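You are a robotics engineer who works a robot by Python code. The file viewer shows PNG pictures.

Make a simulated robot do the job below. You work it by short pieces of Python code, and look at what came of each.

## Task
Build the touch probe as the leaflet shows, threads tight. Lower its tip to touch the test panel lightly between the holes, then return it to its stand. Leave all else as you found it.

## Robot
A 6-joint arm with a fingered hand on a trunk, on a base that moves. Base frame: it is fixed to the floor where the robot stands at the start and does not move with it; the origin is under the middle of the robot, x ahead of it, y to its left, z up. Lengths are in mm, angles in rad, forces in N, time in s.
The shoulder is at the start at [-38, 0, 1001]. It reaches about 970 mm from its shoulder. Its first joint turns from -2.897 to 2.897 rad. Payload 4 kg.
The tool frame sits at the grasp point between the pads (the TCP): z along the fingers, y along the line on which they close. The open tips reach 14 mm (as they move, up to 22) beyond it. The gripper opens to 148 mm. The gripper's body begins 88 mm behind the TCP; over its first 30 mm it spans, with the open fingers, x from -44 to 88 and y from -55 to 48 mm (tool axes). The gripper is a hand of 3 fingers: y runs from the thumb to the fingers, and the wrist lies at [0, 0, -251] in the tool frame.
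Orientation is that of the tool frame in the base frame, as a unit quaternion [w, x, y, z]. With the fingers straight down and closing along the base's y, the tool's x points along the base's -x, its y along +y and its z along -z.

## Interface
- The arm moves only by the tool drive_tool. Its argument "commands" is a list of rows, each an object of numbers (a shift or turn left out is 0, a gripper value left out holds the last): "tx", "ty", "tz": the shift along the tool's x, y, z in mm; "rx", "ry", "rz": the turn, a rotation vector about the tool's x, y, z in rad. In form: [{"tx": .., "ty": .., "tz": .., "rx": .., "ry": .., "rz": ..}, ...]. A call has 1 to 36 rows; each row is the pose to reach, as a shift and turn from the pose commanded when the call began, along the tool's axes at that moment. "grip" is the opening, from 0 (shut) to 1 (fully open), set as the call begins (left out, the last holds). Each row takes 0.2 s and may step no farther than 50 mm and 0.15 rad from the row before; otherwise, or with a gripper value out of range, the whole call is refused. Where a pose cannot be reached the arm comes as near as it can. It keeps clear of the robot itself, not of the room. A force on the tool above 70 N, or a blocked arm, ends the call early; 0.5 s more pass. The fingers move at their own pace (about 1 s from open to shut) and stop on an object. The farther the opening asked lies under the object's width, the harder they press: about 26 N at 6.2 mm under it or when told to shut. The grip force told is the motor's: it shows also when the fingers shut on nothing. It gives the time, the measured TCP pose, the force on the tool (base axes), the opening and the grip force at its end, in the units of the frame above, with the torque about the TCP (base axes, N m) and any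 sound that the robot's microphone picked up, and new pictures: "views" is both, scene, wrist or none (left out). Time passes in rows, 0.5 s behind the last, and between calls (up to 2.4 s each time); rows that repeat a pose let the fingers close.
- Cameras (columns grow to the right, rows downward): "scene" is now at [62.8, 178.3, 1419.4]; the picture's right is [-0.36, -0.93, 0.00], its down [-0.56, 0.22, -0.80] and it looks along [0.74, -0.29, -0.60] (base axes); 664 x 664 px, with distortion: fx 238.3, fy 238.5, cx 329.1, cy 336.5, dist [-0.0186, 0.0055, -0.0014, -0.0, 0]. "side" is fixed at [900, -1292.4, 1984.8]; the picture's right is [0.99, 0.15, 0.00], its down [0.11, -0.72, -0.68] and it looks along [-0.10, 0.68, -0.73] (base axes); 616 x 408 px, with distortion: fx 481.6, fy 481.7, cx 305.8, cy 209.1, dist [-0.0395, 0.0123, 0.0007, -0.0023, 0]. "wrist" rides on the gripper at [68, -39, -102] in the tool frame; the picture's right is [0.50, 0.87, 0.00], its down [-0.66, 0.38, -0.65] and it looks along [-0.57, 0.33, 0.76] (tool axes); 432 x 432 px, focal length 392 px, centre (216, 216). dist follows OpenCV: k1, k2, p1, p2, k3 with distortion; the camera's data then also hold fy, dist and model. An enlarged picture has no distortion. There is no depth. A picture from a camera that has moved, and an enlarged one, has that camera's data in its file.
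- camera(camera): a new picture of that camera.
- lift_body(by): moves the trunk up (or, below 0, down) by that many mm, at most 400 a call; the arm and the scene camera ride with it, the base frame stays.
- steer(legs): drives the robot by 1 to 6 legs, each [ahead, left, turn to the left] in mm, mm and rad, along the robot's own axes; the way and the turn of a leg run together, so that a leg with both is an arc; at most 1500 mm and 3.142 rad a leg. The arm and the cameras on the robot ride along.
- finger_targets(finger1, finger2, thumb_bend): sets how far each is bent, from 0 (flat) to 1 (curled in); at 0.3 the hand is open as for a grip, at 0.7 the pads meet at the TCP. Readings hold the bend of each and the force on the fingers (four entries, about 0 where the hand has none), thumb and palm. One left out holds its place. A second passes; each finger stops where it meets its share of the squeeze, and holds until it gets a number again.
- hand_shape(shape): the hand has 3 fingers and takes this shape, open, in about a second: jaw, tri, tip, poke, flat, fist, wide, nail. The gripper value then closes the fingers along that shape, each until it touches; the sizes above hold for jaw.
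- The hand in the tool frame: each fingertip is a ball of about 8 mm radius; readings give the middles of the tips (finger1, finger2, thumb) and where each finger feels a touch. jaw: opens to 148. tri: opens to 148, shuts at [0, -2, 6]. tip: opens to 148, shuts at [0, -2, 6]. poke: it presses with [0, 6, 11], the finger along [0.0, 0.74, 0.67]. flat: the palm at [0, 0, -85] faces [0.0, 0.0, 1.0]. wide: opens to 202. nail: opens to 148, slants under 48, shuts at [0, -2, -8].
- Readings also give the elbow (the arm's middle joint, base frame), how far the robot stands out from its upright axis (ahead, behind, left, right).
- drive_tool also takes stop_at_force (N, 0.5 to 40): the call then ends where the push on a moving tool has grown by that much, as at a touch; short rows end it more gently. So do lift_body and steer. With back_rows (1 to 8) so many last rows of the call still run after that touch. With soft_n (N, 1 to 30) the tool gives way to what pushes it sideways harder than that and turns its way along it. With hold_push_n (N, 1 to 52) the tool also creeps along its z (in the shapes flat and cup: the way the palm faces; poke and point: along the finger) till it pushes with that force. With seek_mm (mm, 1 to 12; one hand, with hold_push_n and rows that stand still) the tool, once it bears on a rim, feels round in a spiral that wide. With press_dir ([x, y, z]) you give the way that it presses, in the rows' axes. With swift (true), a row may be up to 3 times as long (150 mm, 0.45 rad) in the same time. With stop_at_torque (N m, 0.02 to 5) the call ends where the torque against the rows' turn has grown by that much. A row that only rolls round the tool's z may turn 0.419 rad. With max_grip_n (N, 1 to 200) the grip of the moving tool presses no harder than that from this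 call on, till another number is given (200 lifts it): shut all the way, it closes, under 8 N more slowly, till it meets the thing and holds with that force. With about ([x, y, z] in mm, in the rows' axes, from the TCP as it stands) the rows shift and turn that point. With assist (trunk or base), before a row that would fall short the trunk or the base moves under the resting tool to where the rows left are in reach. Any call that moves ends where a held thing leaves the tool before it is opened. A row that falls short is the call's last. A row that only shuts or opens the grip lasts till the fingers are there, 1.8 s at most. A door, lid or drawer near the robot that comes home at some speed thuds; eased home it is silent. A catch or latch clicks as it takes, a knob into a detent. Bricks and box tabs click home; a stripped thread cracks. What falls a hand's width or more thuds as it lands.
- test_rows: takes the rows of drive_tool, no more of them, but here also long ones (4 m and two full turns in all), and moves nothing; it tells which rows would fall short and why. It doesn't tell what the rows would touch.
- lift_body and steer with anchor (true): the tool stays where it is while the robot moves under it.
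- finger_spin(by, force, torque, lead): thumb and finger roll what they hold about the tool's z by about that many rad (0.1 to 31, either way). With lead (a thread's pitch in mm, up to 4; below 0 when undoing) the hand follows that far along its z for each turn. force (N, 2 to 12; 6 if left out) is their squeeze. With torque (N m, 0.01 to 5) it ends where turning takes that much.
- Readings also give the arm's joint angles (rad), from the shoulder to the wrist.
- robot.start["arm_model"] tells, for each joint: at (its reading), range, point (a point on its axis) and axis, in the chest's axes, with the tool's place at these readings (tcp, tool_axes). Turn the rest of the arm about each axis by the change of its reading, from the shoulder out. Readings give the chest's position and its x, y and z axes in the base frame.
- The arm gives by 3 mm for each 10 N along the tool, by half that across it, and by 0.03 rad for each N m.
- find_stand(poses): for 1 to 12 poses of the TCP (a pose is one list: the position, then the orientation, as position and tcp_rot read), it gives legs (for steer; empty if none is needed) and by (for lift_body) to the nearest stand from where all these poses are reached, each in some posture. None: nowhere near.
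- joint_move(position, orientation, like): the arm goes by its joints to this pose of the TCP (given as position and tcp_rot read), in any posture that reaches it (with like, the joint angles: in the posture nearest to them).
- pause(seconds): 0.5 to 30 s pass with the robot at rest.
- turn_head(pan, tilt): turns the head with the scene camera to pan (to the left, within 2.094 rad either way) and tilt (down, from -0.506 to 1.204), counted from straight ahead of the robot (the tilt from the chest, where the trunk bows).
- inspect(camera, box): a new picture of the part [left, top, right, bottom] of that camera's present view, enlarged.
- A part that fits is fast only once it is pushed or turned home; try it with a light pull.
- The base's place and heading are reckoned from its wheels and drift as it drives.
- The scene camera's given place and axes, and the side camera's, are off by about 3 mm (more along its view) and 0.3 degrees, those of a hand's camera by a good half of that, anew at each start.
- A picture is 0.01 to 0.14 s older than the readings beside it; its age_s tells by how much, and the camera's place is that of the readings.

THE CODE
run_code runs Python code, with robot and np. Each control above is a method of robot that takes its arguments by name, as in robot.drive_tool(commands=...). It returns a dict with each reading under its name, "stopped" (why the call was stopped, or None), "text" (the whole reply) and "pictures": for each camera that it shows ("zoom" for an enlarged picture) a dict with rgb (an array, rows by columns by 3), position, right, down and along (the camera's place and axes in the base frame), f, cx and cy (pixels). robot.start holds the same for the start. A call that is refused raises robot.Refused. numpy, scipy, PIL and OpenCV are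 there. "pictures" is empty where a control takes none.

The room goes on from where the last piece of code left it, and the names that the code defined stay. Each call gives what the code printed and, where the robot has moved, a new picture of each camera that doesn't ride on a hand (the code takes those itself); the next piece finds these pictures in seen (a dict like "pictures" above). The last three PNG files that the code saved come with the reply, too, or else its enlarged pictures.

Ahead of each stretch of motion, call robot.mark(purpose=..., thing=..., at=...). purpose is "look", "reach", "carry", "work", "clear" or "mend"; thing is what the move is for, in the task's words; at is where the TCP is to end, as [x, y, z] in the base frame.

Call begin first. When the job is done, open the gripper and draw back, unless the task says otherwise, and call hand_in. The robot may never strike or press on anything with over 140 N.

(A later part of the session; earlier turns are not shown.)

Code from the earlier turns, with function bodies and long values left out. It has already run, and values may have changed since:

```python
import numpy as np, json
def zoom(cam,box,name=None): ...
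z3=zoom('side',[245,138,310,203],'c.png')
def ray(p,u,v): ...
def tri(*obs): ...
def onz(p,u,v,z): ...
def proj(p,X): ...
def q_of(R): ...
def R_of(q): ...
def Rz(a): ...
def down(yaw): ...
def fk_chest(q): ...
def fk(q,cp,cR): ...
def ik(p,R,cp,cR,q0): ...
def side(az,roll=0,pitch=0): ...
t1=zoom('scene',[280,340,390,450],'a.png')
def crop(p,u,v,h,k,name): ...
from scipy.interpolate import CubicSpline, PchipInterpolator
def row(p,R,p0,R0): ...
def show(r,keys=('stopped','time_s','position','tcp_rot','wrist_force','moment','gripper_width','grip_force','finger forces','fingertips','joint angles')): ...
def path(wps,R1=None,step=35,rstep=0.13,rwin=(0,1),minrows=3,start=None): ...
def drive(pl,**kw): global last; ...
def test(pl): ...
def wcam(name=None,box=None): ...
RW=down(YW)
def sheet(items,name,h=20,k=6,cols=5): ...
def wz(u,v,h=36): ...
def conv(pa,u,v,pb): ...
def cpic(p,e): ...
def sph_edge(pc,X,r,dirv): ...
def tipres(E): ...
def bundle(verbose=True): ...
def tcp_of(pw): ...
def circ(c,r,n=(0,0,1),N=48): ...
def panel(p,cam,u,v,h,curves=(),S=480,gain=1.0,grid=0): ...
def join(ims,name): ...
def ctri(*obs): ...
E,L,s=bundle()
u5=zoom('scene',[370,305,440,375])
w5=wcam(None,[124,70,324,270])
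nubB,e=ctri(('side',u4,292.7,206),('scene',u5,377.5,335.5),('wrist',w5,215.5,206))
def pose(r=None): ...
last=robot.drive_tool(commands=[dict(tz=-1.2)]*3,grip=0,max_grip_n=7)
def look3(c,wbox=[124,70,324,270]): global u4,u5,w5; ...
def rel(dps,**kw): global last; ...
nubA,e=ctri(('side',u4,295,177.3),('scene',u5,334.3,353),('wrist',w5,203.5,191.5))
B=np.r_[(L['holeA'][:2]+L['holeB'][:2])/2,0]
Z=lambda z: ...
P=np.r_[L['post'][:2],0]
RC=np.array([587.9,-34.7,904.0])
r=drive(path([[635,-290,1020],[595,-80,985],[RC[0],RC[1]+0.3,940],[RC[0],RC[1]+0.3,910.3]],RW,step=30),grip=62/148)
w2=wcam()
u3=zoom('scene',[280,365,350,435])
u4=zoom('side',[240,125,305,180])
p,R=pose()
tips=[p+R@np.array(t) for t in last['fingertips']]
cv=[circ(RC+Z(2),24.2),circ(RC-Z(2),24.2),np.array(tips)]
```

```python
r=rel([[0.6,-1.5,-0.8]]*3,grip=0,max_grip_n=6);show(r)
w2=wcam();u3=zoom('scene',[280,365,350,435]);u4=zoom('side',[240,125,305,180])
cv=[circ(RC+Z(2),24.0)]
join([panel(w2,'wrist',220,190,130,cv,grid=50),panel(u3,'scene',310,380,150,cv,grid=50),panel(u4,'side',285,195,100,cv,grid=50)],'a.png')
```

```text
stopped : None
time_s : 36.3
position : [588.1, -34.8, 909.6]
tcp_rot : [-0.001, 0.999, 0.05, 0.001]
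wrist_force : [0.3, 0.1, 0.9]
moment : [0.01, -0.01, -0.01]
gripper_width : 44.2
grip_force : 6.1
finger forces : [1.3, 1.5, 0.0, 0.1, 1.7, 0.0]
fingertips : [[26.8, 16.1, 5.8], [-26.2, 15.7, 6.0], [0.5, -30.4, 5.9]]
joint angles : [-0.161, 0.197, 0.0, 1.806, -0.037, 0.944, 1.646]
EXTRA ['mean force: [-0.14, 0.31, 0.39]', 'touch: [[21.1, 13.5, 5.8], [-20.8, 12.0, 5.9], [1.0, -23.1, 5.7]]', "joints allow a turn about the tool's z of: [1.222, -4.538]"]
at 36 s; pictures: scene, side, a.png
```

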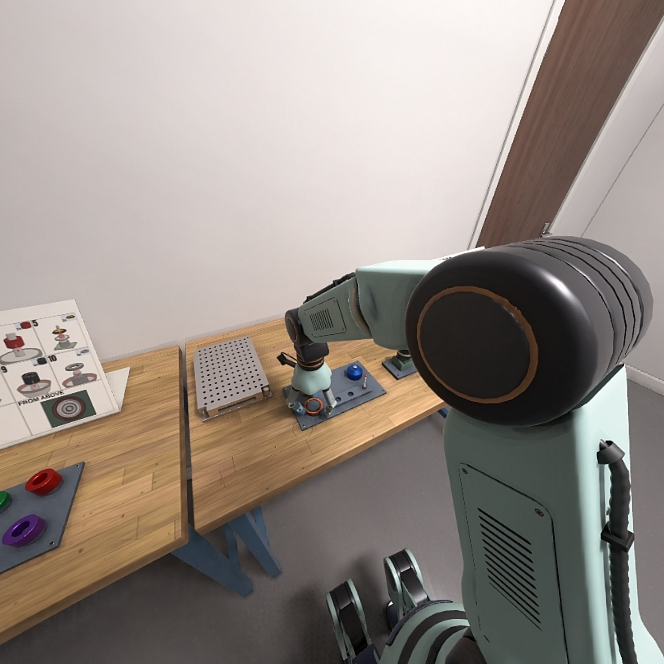

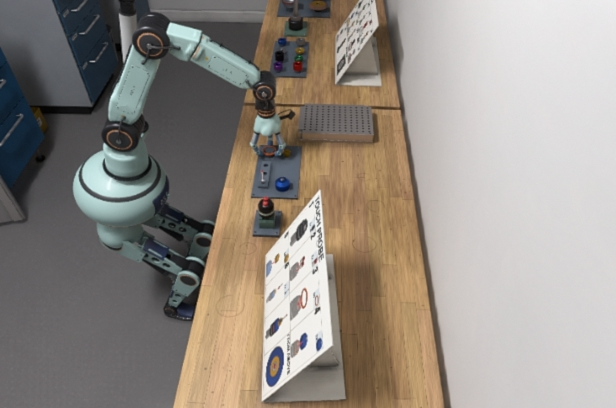

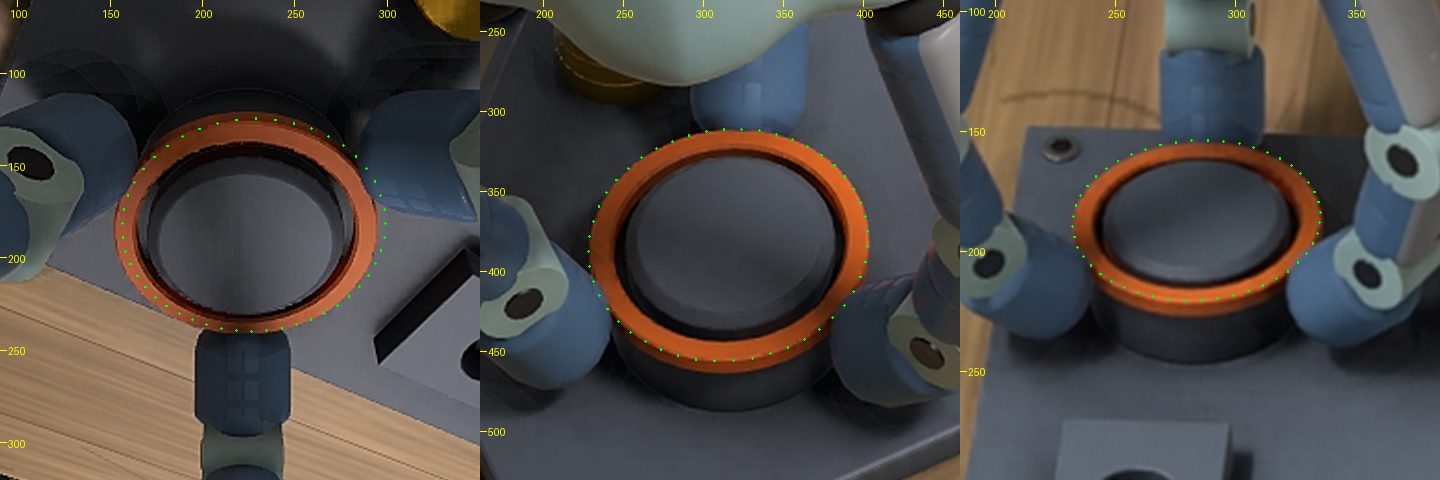

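```python
robot.mark(purpose='carry',thing='ring',at=[643.3,-351.5,974])
p,R=pose()
r=drive(path([p+[0,0,25],[598,-95,1000],[638,-300,1026],[644,-351,1012],[644,-351,997]],RW,step=30));show(r)
look3(0,[100,70,340,310])
p,R=pose();rc=p+R@[0.3,0.3,5.8];print(rc)
cv=[circ(B+Z(976.3),19.3),circ(rc+Z(2),23.8),circ(rc+Z(2),20)]
join([panel(u4,'side',295,205,80,cv,S=600,grid=20),panel(u5,'scene',355,350,110,cv,S=600,grid=20)],'a.png')
join([panel(w5,'wrist',222,190,160,cv,S=720,grid=20,gain=1.4)],'b.png')
```

```text
stopped : None
time_s : 40.5
position : [643.4, -351.5, 995.8]
tcp_rot : [-0.001, 0.999, 0.05, 0.001]
wrist_force : [0.3, 0.4, 0.2]
moment : [0.03, 0.01, 0.01]
gripper_width : 45.0
grip_force : 6.3
finger forces : [4.4, 4.3, 0.0, 0.1, 4.3, 0.1]
fingertips : [[25.9, 15.1, 4.6], [-26.1, 15.8, 6.2], [0.5, -30.4, 5.9]]
joint angles : [0.48, 0.417, 0.0, 1.21, 0.094, 1.34, 0.972]
EXTRA ['touch: [[21.1, 12.0, 5.3], [-19.9, 12.6, 6.7], [0.6, -24.2, 6.5]]', "joints allow a turn about the tool's z of: [1.92, -3.84]"]
[ 643.41 -352.04  990.3 ]
at 41 s; pictures: scene, side, a.png, b.png
```

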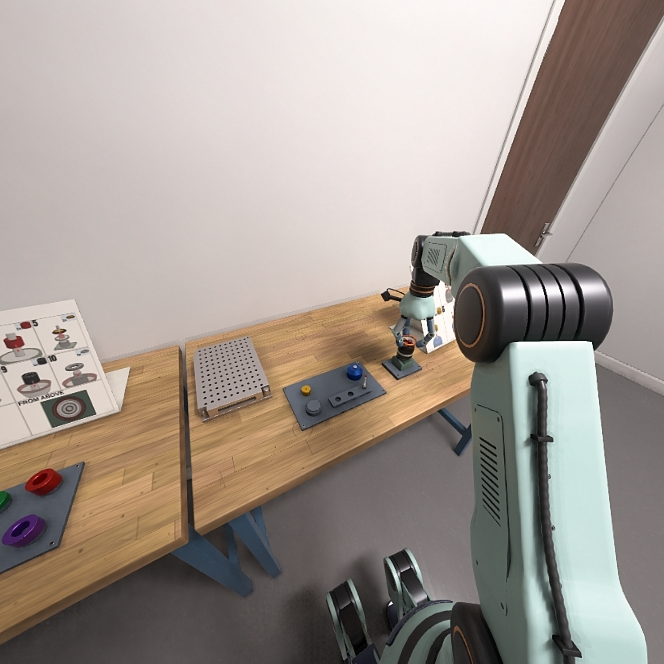

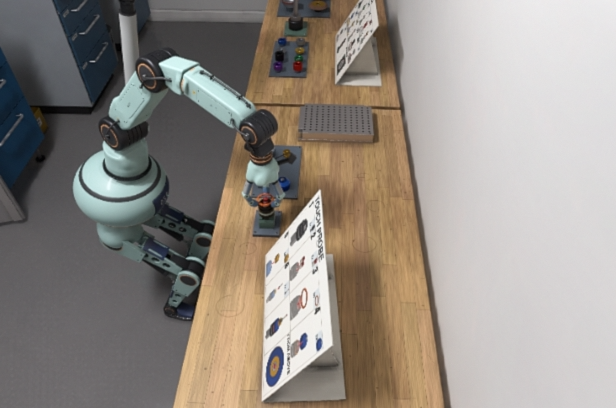

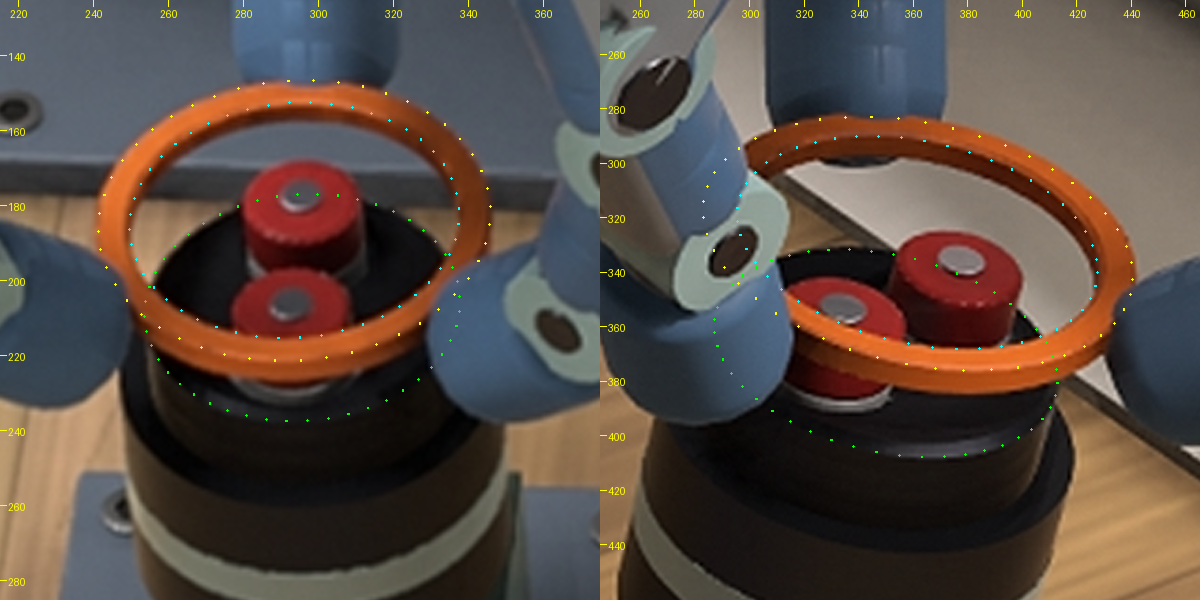

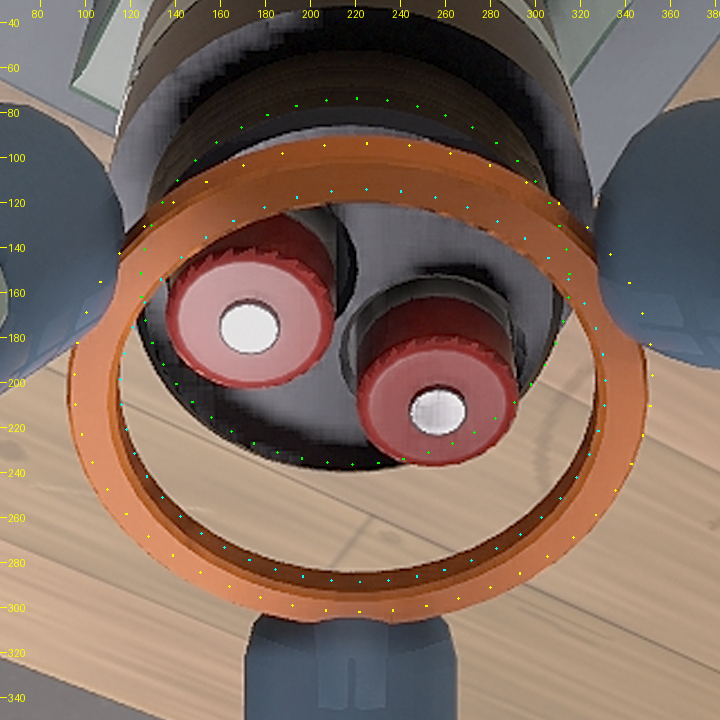

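```python
r=rel([[-0.2,0.4,-4],[-0.2,0.4,-8]]+[[-0.2,0.4,-z] for z in np.linspace(10,22,8)],stop_at_force=3);show(r)
look3(0,[100,70,340,310])
p,R=pose();rc=p+R@[0.3,0.3,5.8];print(rc)
cv=[circ(B+Z(976.3),19.3),circ(B+Z(970),23.8)]
join([panel(u4,'side',295,225,80,cv,S=600,grid=20),panel(u5,'scene',345,400,110,cv,S=600,grid=20)],'a.png')
join([panel(w5,'wrist',222,210,160,cv,S=720,grid=20,gain=1.4)],'b.png')
```

```text
stopped : None
time_s : 42.8
position : [641.5, -352.3, 973.2]
tcp_rot : [-0.001, 0.999, 0.05, 0.001]
wrist_force : [0.4, -0.8, 0.0]
moment : [0.04, 0.02, 0.02]
gripper_width : 45.0
grip_force : 6.2
finger forces : [4.4, 4.2, 0.0, 0.1, 4.5, 0.0]
fingertips : [[25.9, 15.1, 4.6], [-26.1, 15.8, 6.2], [0.5, -30.4, 5.9]]
joint angles : [0.476, 0.428, 0.0, 1.257, 0.096, 1.285, 0.97]
EXTRA ['touch: [[20.7, 12.1, 4.8], [-20.0, 11.9, 6.3], [1.2, -23.9, 5.7]]', "joints allow a turn about the tool's z of: [1.92, -3.84]"]
[ 643.21 -351.83  967.71]
at 43 s; pictures: scene, side, a.png, b.png
```

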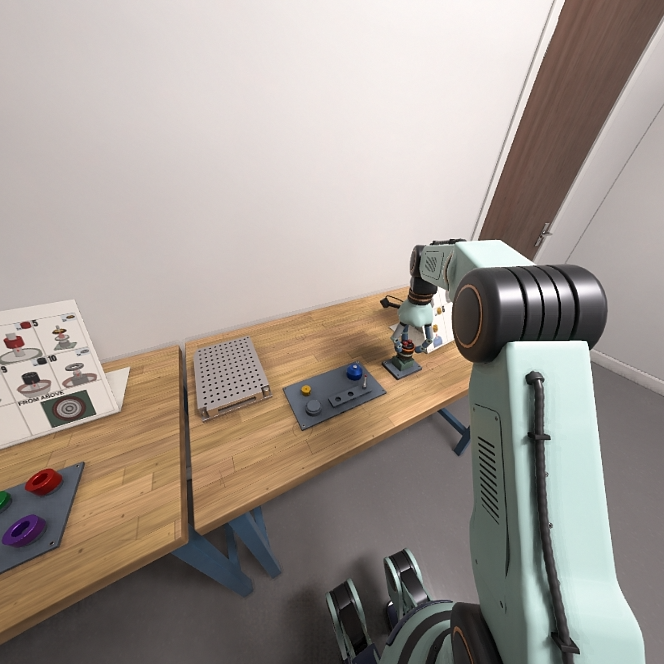

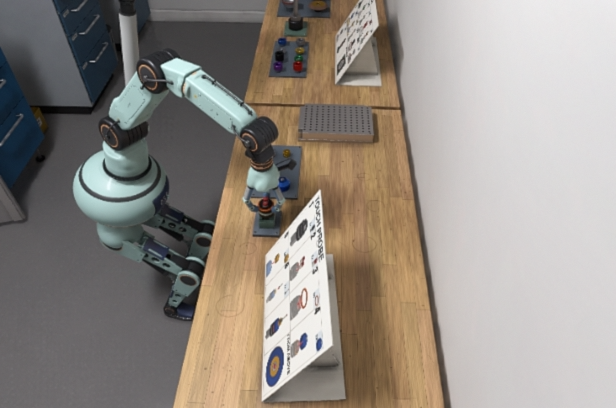

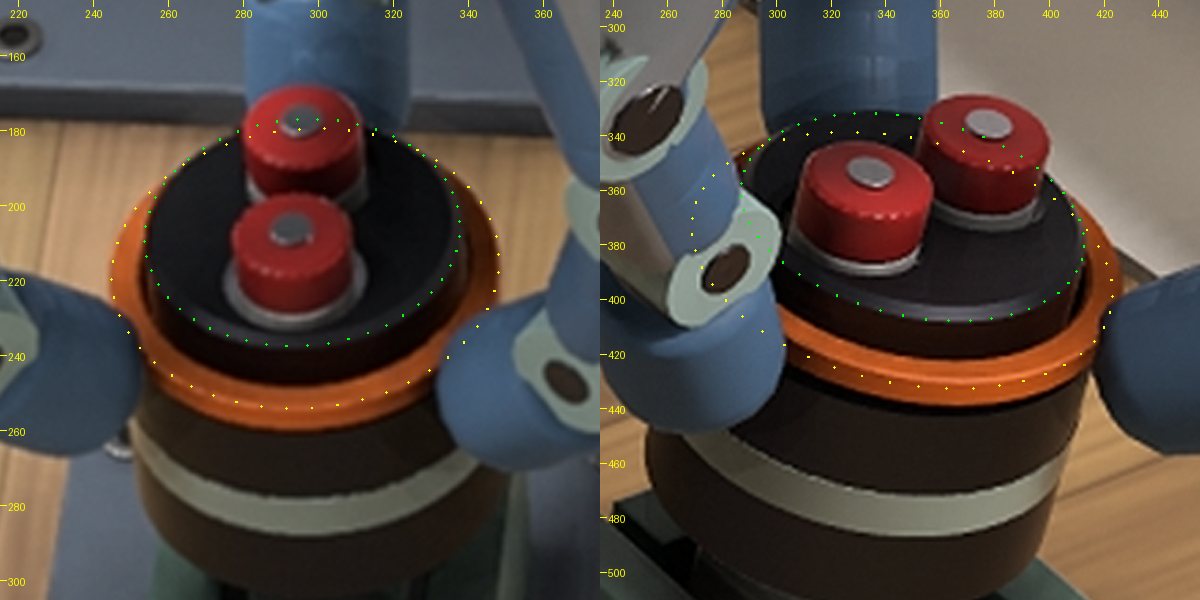

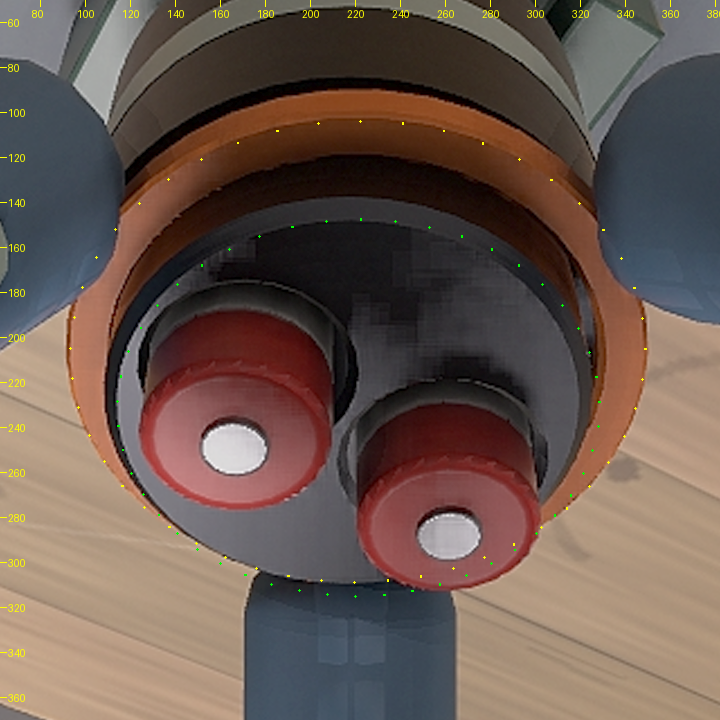

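```python
r=rel([[0,0,-0.6],[0,0,-1.2]],stop_at_force=3);print(r['stopped'],r['wrist_force'])
robot.mark(purpose='clear',thing='ring',at=[643,-351,1005])
r=rel([[0,0,0],[0,0,0],[0,0,8],[0,0,20],[0,0,32]],grip=62/148);show(r,('stopped','position','gripper_width'))
look3(0,[100,20,340,260])
cv=[circ(B+Z(976.3),19.0),circ(B+Z(968.5),23.8)]
join([panel(u4,'side',295,225,80,cv,grid=20),panel(u5,'scene',345,400,110,cv,grid=20),panel(w5,'wrist',222,210,160,[],gain=1.3)],'a.png')
C=np.r_[L['stud'][:2],0]
cv=[circ(C+Z(888.2),23.3),circ(C+Z(908),23.3),circ(C+Z(919),12),circ(C+Z(923.5),6)]
join([panel(z3,'side',339,290,55,cv,S=600),panel(t1,'scene',448,193,60,cv,S=600)],'b.png')
G=np.r_[L['gold'][:2],0];ST=np.r_[L['ruby'][:2],0]
cv=[circ(G+Z(888.2),12.5),circ(G+Z(905.8),12.5),circ(ST+Z(897),6.5),circ(ST+Z(909),6.5)]
join([panel(z3,'side',365,96,40,cv,S=400),panel(t1,'scene',158,304,40,cv,S=400),panel(z3,'side',215,252,52,cv,S=400),panel(t1,'scene',511,255,55,cv,S=400)],'c.png')
```

```text
None [0.6, 0.8, 0.8]
stopped : None
position : [642.8, -352.4, 1005.2]
gripper_width : 62.6
EXTRA ["joints allow a turn about the tool's z of: [1.92, -3.84]"]
at 46 s; pictures: scene, side, a.png, b.png, c.png
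```

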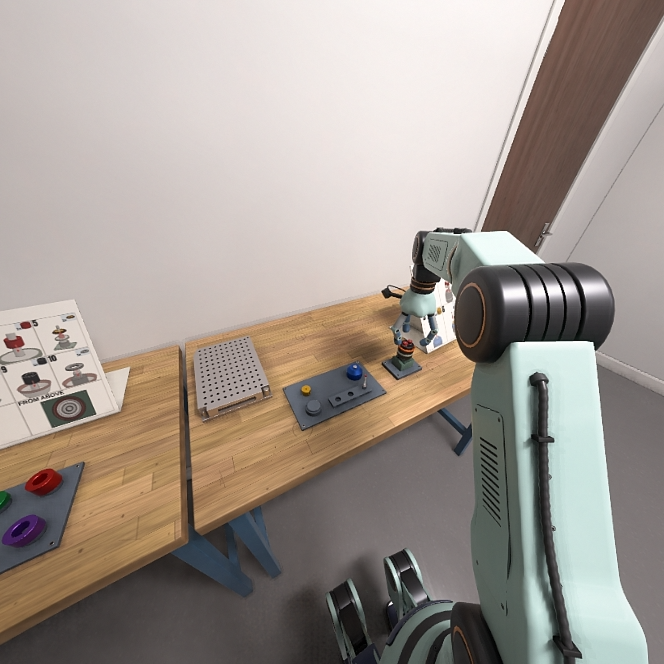

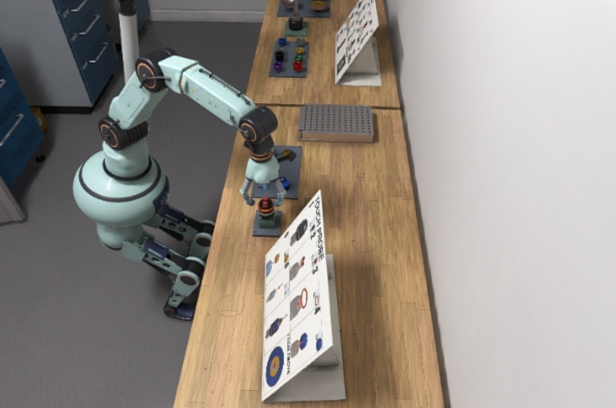

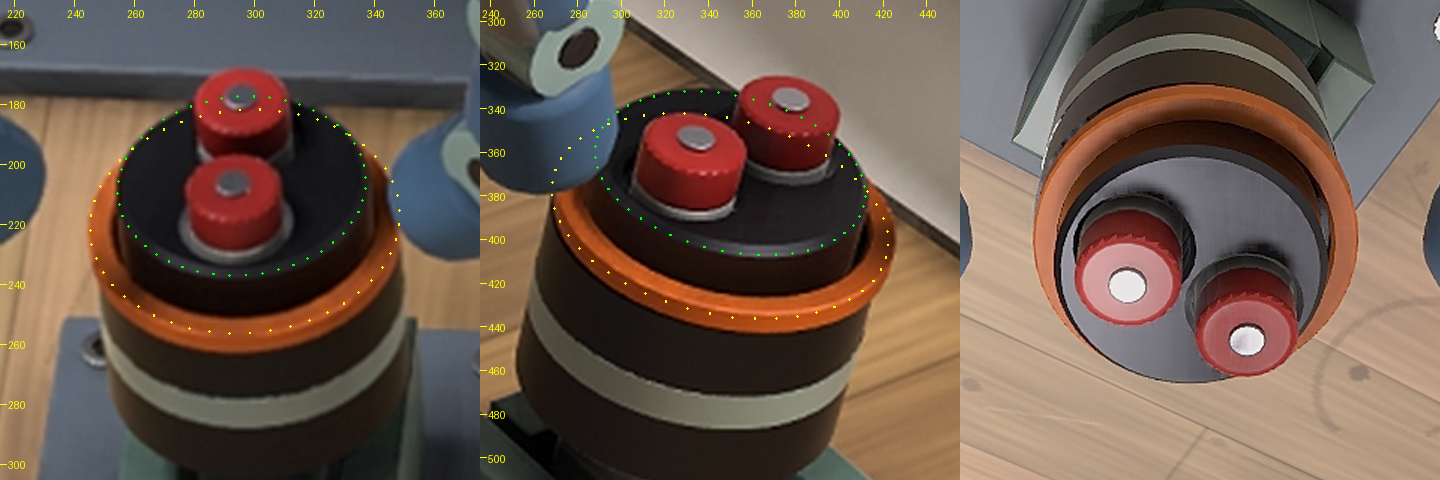

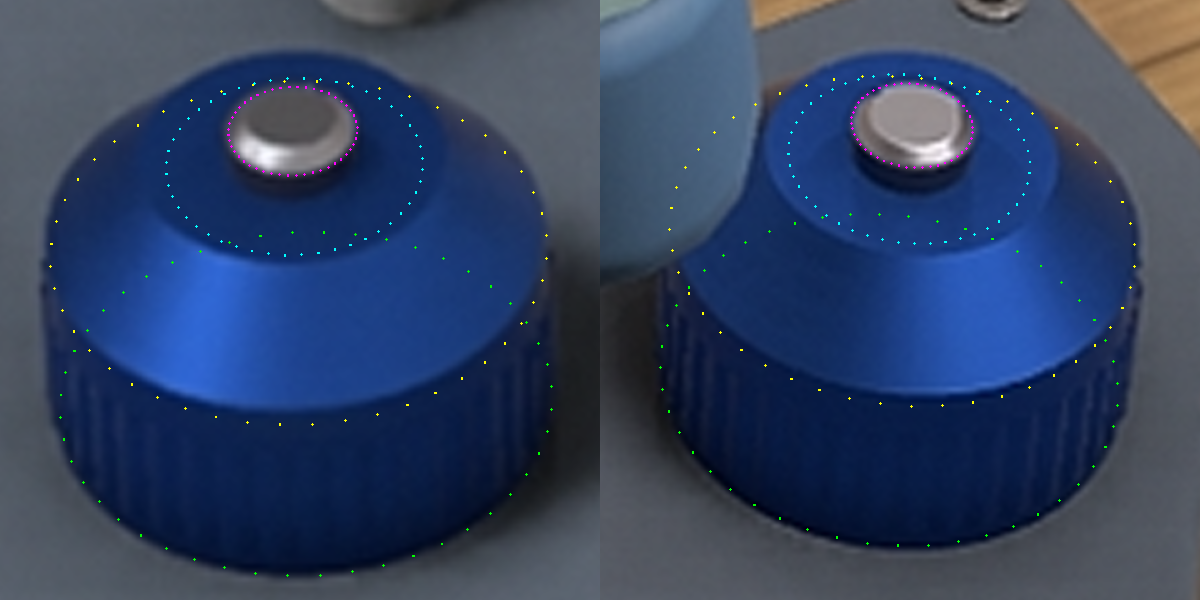

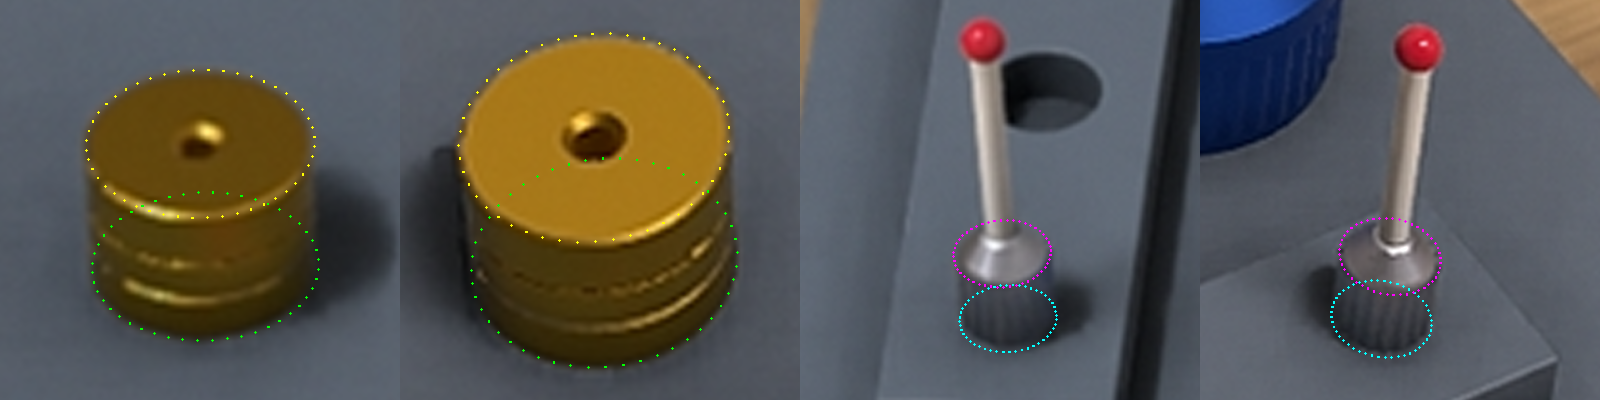

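```python
robot.mark(purpose='reach',thing='cap',at=[662,-191,907])
r=drive(path([[648,-310,1012],[661,-205,985],[C[0],C[1],945],[C[0],C[1],907.5]],RW,step=26),grip=62/148);show(r)
w2=wcam();u3=zoom('scene',[320,335,390,405]);u4=zoom('side',[250,150,315,205])
p,R=pose();print(p,'cap in tool',R.T@(C+Z(901)-p))
tips=[p+R@np.array(t) for t in last['fingertips']]
cv=[circ(C+Z(910),23.5),circ(C+Z(923.5),6),np.array(tips)]
join([panel(w2,'wrist',220,220,150,cv,grid=50),panel(u3,'scene',330,340,180,cv,grid=50),panel(u4,'side',305,240,120,cv,grid=50)],'a.png')
```

```text
stopped : None
time_s : 48.9
position : [660.8, -191.8, 907.1]
tcp_rot : [0.002, 0.999, 0.046, -0.001]
wrist_force : [0.8, -0.3, -1.0]
moment : [-0.02, -0.01, -0.04]
gripper_width : 62.6
grip_force : 0.0
finger forces : [0.0, 0.1, 0.0, 0.0, 0.1, 0.0]
fingertips : [[34.1, 19.8, 5.6], [-33.4, 20.2, 6.3], [-0.3, -38.6, 6.8]]
joint angles : [0.164, 0.386, 0.0, 1.503, 0.035, 1.059, 1.295]
EXTRA ["joints allow a turn about the tool's z of: [1.571, -4.189]"]
[ 662.35 -191.75  906.62] cap in tool [-0.17 -0.79  5.61]
at 49 s; pictures: scene, side, a.png
```

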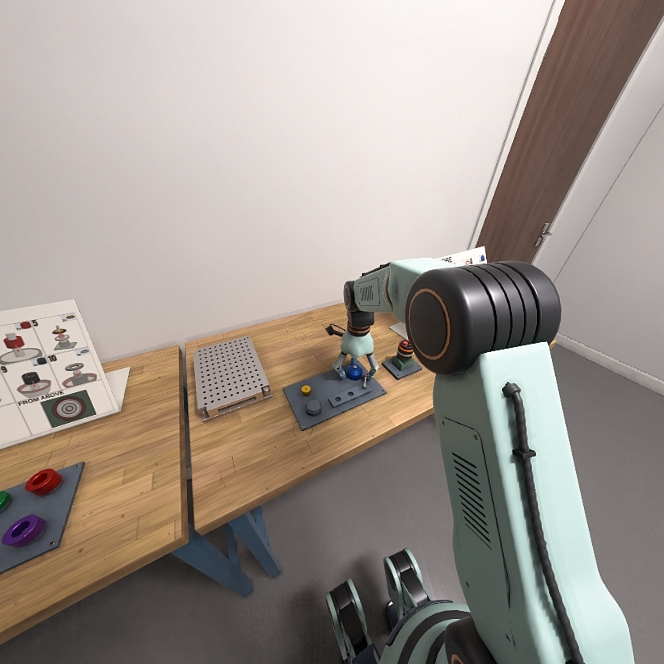

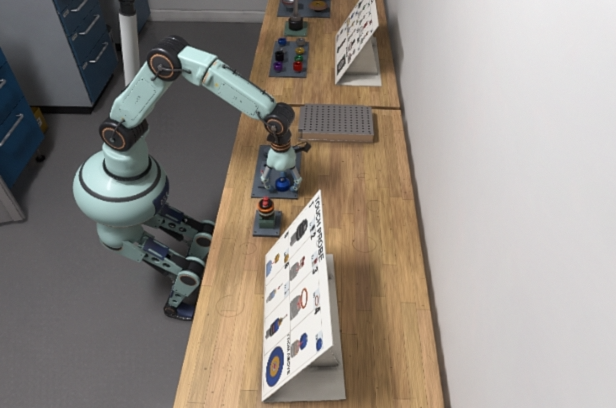

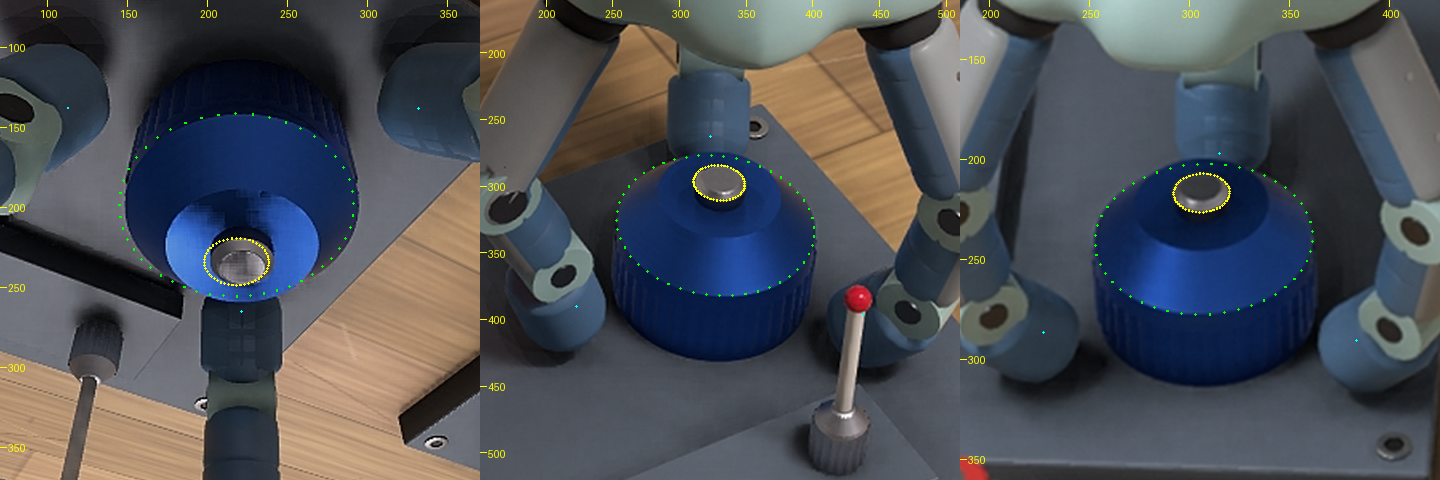

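```python
r=rel([[0,0.6,0]]*6,grip=0,max_grip_n=12);show(r,('stopped','position','gripper_width','finger forces','fingertips'))
def rollpath(wps,roll,step=30,rstep=0.3,rwin=(0.1,0.92),**kw):
    """through wps, rolling about the tool's z on the way"""
    global last
    p0,R0=pose()
    P=np.array([p0]+[np.array(w,float) for w in wps])
    d=np.r_[0,np.cumsum(np.linalg.norm(np.diff(P,axis=0),axis=1)+1e-6)]
    cs=PchipInterpolator(d/d[-1],P,axis=0)
    for n in range(3,37):
        u=np.arange(n+1)/n;s=0.35*u+0.65*(3*u**2-2*u**3)
        pp=cs(s);w=np.clip((u-rwin[0])/(rwin[1]-rwin[0]),0,1);w=0.6*w+0.4*(3*w**2-2*w**3)
        if np.linalg.norm(np.diff(pp,axis=0),axis=1).max()<=step and np.diff(w).max()*abs(roll)<=rstep: break
    rows=[dict(zip(('tx','ty','tz','rz'),map(float,np.r_[R0.T@(pp[i]-p0),roll*w[i]]))) for i in range(1,n+1)]
    last=robot.drive_tool(commands=rows,**kw);return last
assert min(np.array(last['finger forces'])[[0,1,4]])>1.5
robot.mark(purpose='carry',thing='cap',at=[643.3,-351.5,995])
p,R=pose()
try:
    r=rollpath([p+[0,0,45],[659,-215,1010],[648,-310,1036],[643.5,-351.5,1024],[643.5,-351.5,1012]],-3.72,rwin=(0.25,0.95));show(r)
except robot.Refused as ex: print('refused',ex)
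look3(0,[100,70,340,310])
join([panel(u4,'side',295,175,100,[],grid=20),panel(u5,'scene',365,320,130,[],grid=20),panel(w5,'wrist',216,216,200,[],grid=50)],'a.png')
```

```text
stopped : None
position : [662.9, -191.0, 906.1]
gripper_width : 44.6
finger forces : [9.7, 10.1, 0.0, 0.0, 9.7, 0.1]
fingertips : [[26.2, 15.2, 4.7], [-25.0, 14.4, 4.3], [0.3, -28.8, 4.8]]
EXTRA ['mean force: [-0.15, 0.17, -0.32]', 'touch: [[21.0, 11.9, 5.0], [-19.3, 11.8, 5.1], [0.6, -24.3, 5.0]]', "joints allow a turn about the tool's z of: [1.571, -4.189]"]
refused row 7 steps farther than a row can; nothing moved
at 51 s; pictures: scene, side, a.png
```

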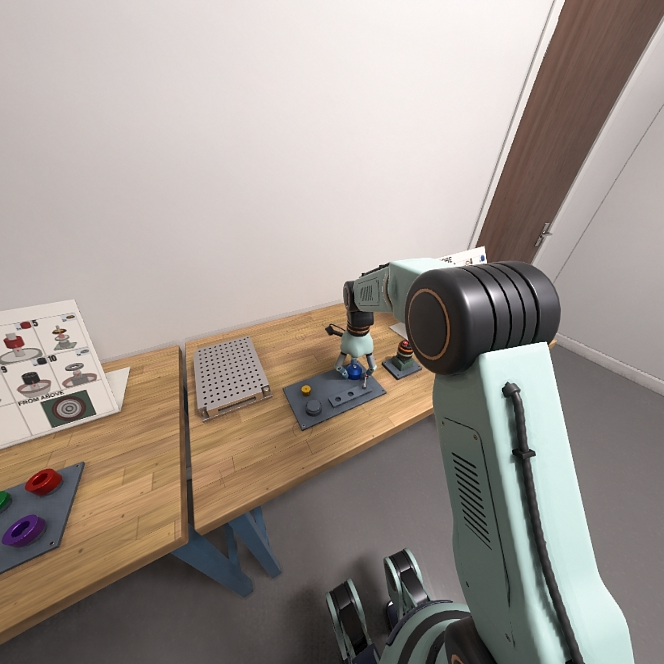

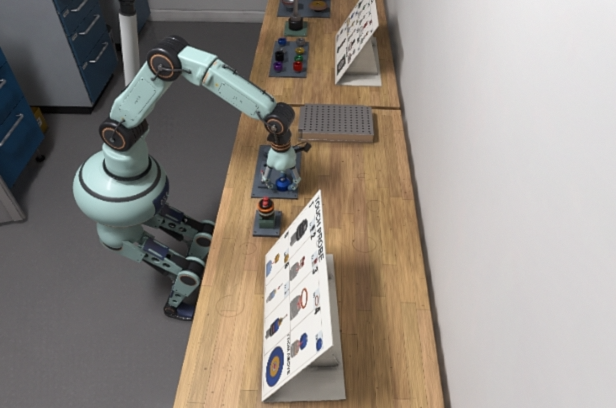

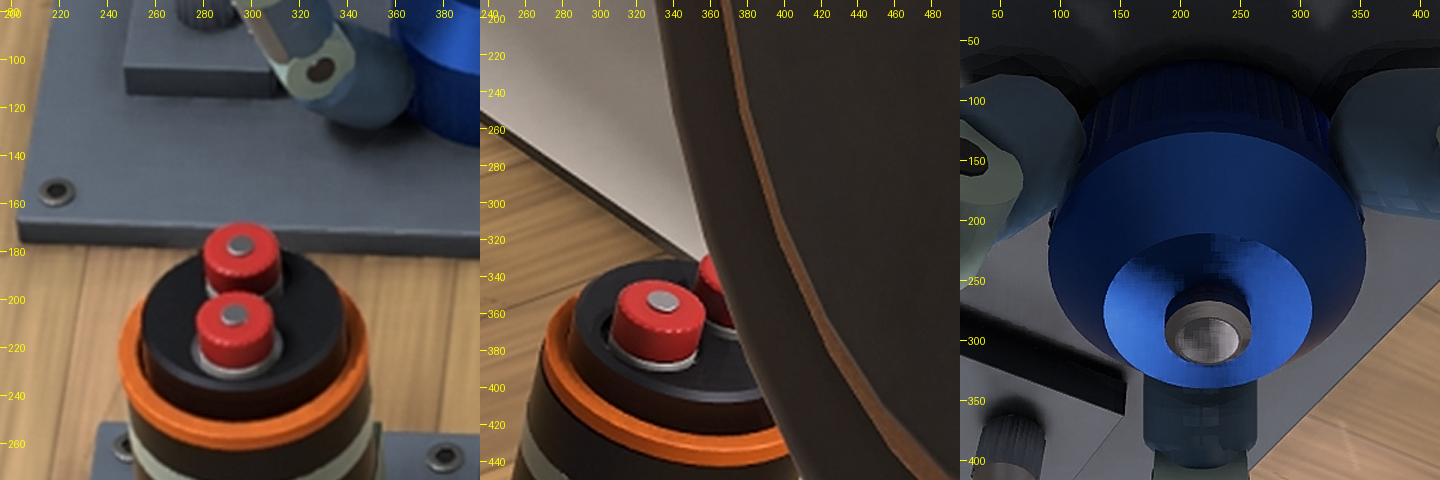

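```python
def rollpath(wps,roll,step=30,pre=2,post=1,rstep=0.148,**kw):
    """through wps, rolling about the tool's z on the way"""
    global last
    p0,R0=pose()
    P=np.array([p0]+[np.array(w,float) for w in wps])
    d=np.r_[0,np.cumsum(np.linalg.norm(np.diff(P,axis=0),axis=1)+1e-6)]
    cs=PchipInterpolator(d/d[-1],P,axis=0)
    for n in range(pre+post+3,37):
        u=np.arange(n+1)/n;s=0.35*u+0.65*(3*u**2-2*u**3)
        pp=cs(s);v=np.r_[np.zeros(pre),0.5,np.ones(n-pre-post-2),0.5,np.zeros(post)];w=np.r_[0,np.cumsum(v)]/v.sum()
        if np.linalg.norm(np.diff(pp,axis=0),axis=1).max()<=step and np.diff(w).max()*abs(roll)<=rstep: break
    rows=[dict(zip(('tx','ty','tz','rz'),map(float,np.r_[R0.T@(pp[i]-p0),roll*w[i]]))) for i in range(1,n+1)]
    last=robot.drive_tool(commands=rows,**kw);return last
wcap0=w5
p,R=pose()
r=rollpath([p+[0,0,45],[659,-215,1010],[648,-310,1034],[643.5,-351.5,1022],[643.5,-351.5,1011]],-3.72);show(r)
look3(0,[100,70,340,310])
join([panel(u4,'side',295,175,100,[],grid=20),panel(u5,'scene',365,320,130,[],grid=20),panel(w5,'wrist',216,216,200,[],grid=50)],'a.png')
```

```text
stopped : None
time_s : 57.3
position : [641.8, -352.3, 1011.9]
tcp_rot : [-0.001, -0.329, 0.944, -0.001]
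wrist_force : [-0.3, 0.5, -0.6]
moment : [-0.01, 0.01, 0.01]
gripper_width : 44.7
grip_force : 12.0
finger forces : [10.2, 10.5, 0.0, 0.0, 9.4, 0.1]
fingertips : [[24.7, 14.8, 4.8], [-25.4, 13.9, 5.4], [0.3, -28.8, 4.8]]
joint angles : [0.48, 0.412, 0.0, 1.175, 0.087, 1.381, -2.733]
EXTRA ['touch: [[20.8, 12.2, 4.6], [-21.0, 11.9, 6.1], [1.0, -23.7, 4.3]]', "joints allow a turn about the tool's z of: [5.76, -0.175]"]
at 57 s; pictures: scene, side, a.png
```

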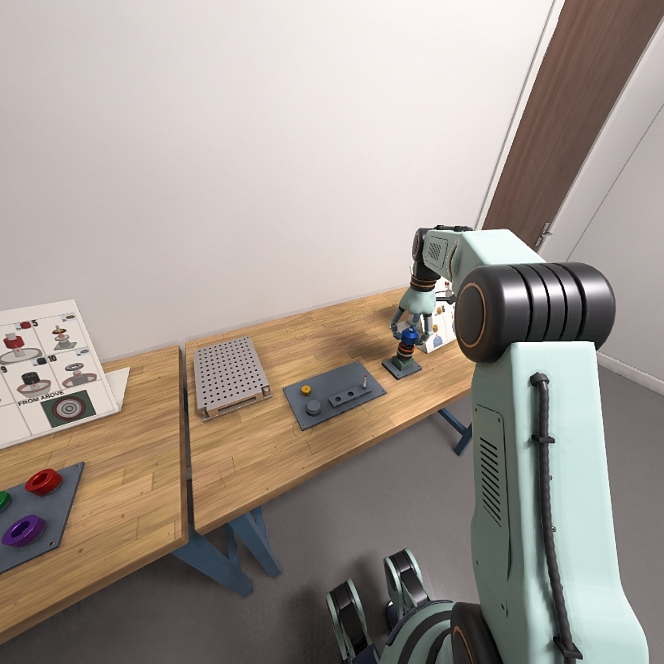

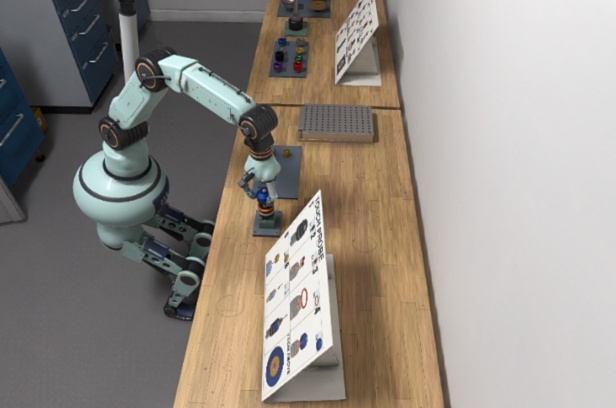

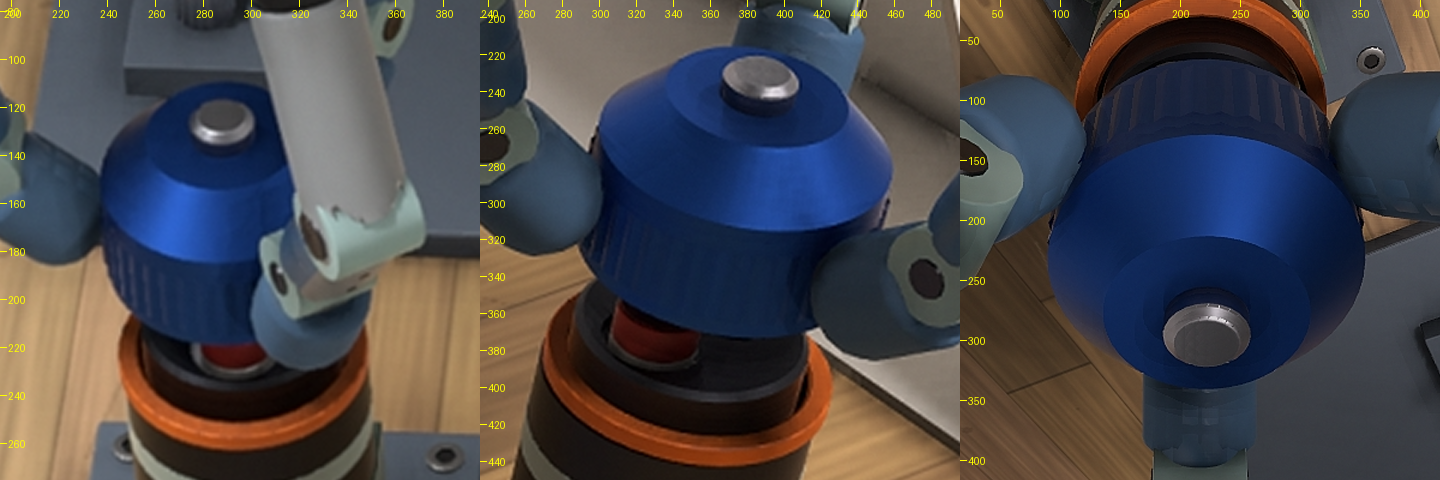

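```python
st,e=ctri(('side',u4,287.5,124),('scene',u5,387,230.5));print(st,e)
p,R=pose();print('tcp',p,'stud in tool',R.T@(st-p),'z axis',R[:,2]*1000)
def capcv(st,n=(0,0,1)):
    n=np.array(n,float)
    return [circ(st-1.1*n,6,n),circ(st-14.6*n,23.3,n),circ(st-36.4*n,23.3,n),circ(st-4.6*n,14.3,n)]
cv=capcv(st)+[circ(B+Z(976.3),19.0)]
join([panel(u4,'side',292,180,85,cv,S=660),panel(u5,'scene',365,315,120,cv,S=660)],'a.png')
join([panel(w5,'wrist',220,190,170,cv,S=660,gain=1.4)],'b.png')
```

```text
[ 642.9 -351.8 1030.1] [0.1 0.1]
tcp [ 642.36 -352.68 1011.71] stud in tool [ -0.9    0.33 -18.4 ] z axis [  -2.09   -3.35 -999.99]
at 57 s; pictures: a.png, b.png
```

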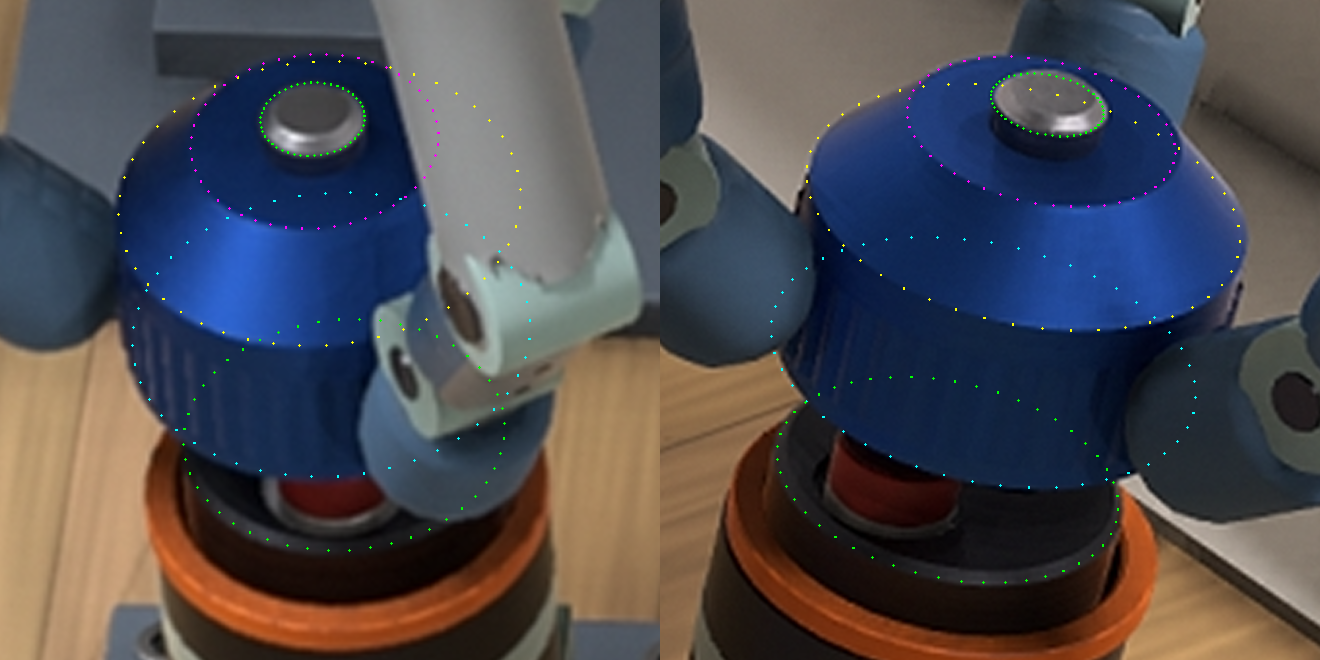

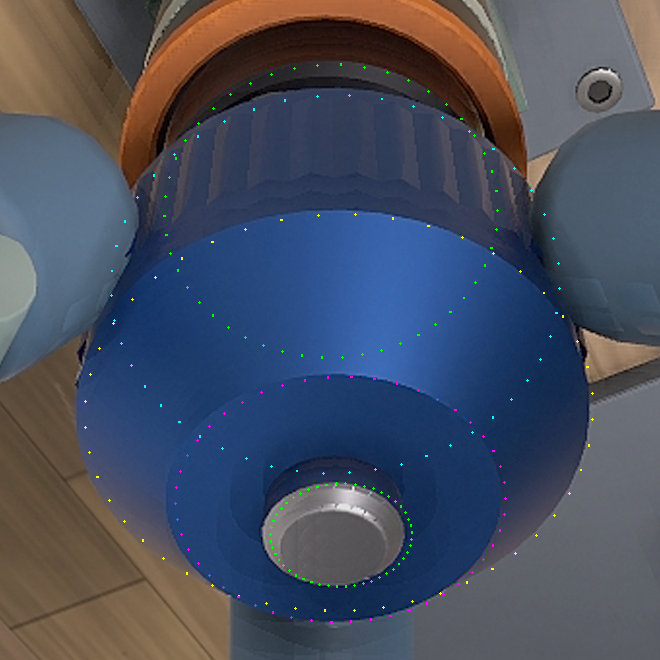

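```python
r=rel([[0.4,0.3,-4],[0.4,0.3,-8],[0.4,0.3,-11]]+[[0.4,0.3,-z] for z in np.arange(13,26,1.2)],stop_at_force=4);show(r)
def lookcap(name='a.png',sb=(295,205,90),cb=(355,355,125)):
    look3(0,[100,70,340,310])
    join([panel(u4,'side',*sb,[],grid=20,S=600),panel(u5,'scene',*cb,[],grid=20,S=600)],name)
lookcap()
```

```text
stopped : stopped in row 13: the force on the tool changed by as much as was asked; the commanded pose now lies on the row's line, as far along as the tool got
time_s : 60.5
position : [643.5, -352.8, 991.0]
tcp_rot : [-0.001, -0.328, 0.945, -0.002]
wrist_force : [0.4, 0.2, 0.5]
moment : [0.01, -0.03, -0.03]
gripper_width : 44.7
grip_force : 12.3
finger forces : [10.9, 11.1, 0.0, 0.0, 9.5, 0.1]
fingertips : [[26.2, 15.1, 5.5], [-25.4, 13.9, 5.4], [0.3, -28.8, 4.8]]
joint angles : [0.476, 0.419, 0.0, 1.22, 0.089, 1.326, -2.733]
EXTRA ['touch: [[20.2, 13.0, 5.2], [-20.2, 12.0, 5.6], [0.9, -23.5, 5.2]]', "joints allow a turn about the tool's z of: [5.76, -0.175]", "stopped in row 13: the force on the tool changed by as much as was asked; the commanded pose now lies on the row's line, as far along as the tool got"]
at 60 s; pictures: scene, side, a.png
```

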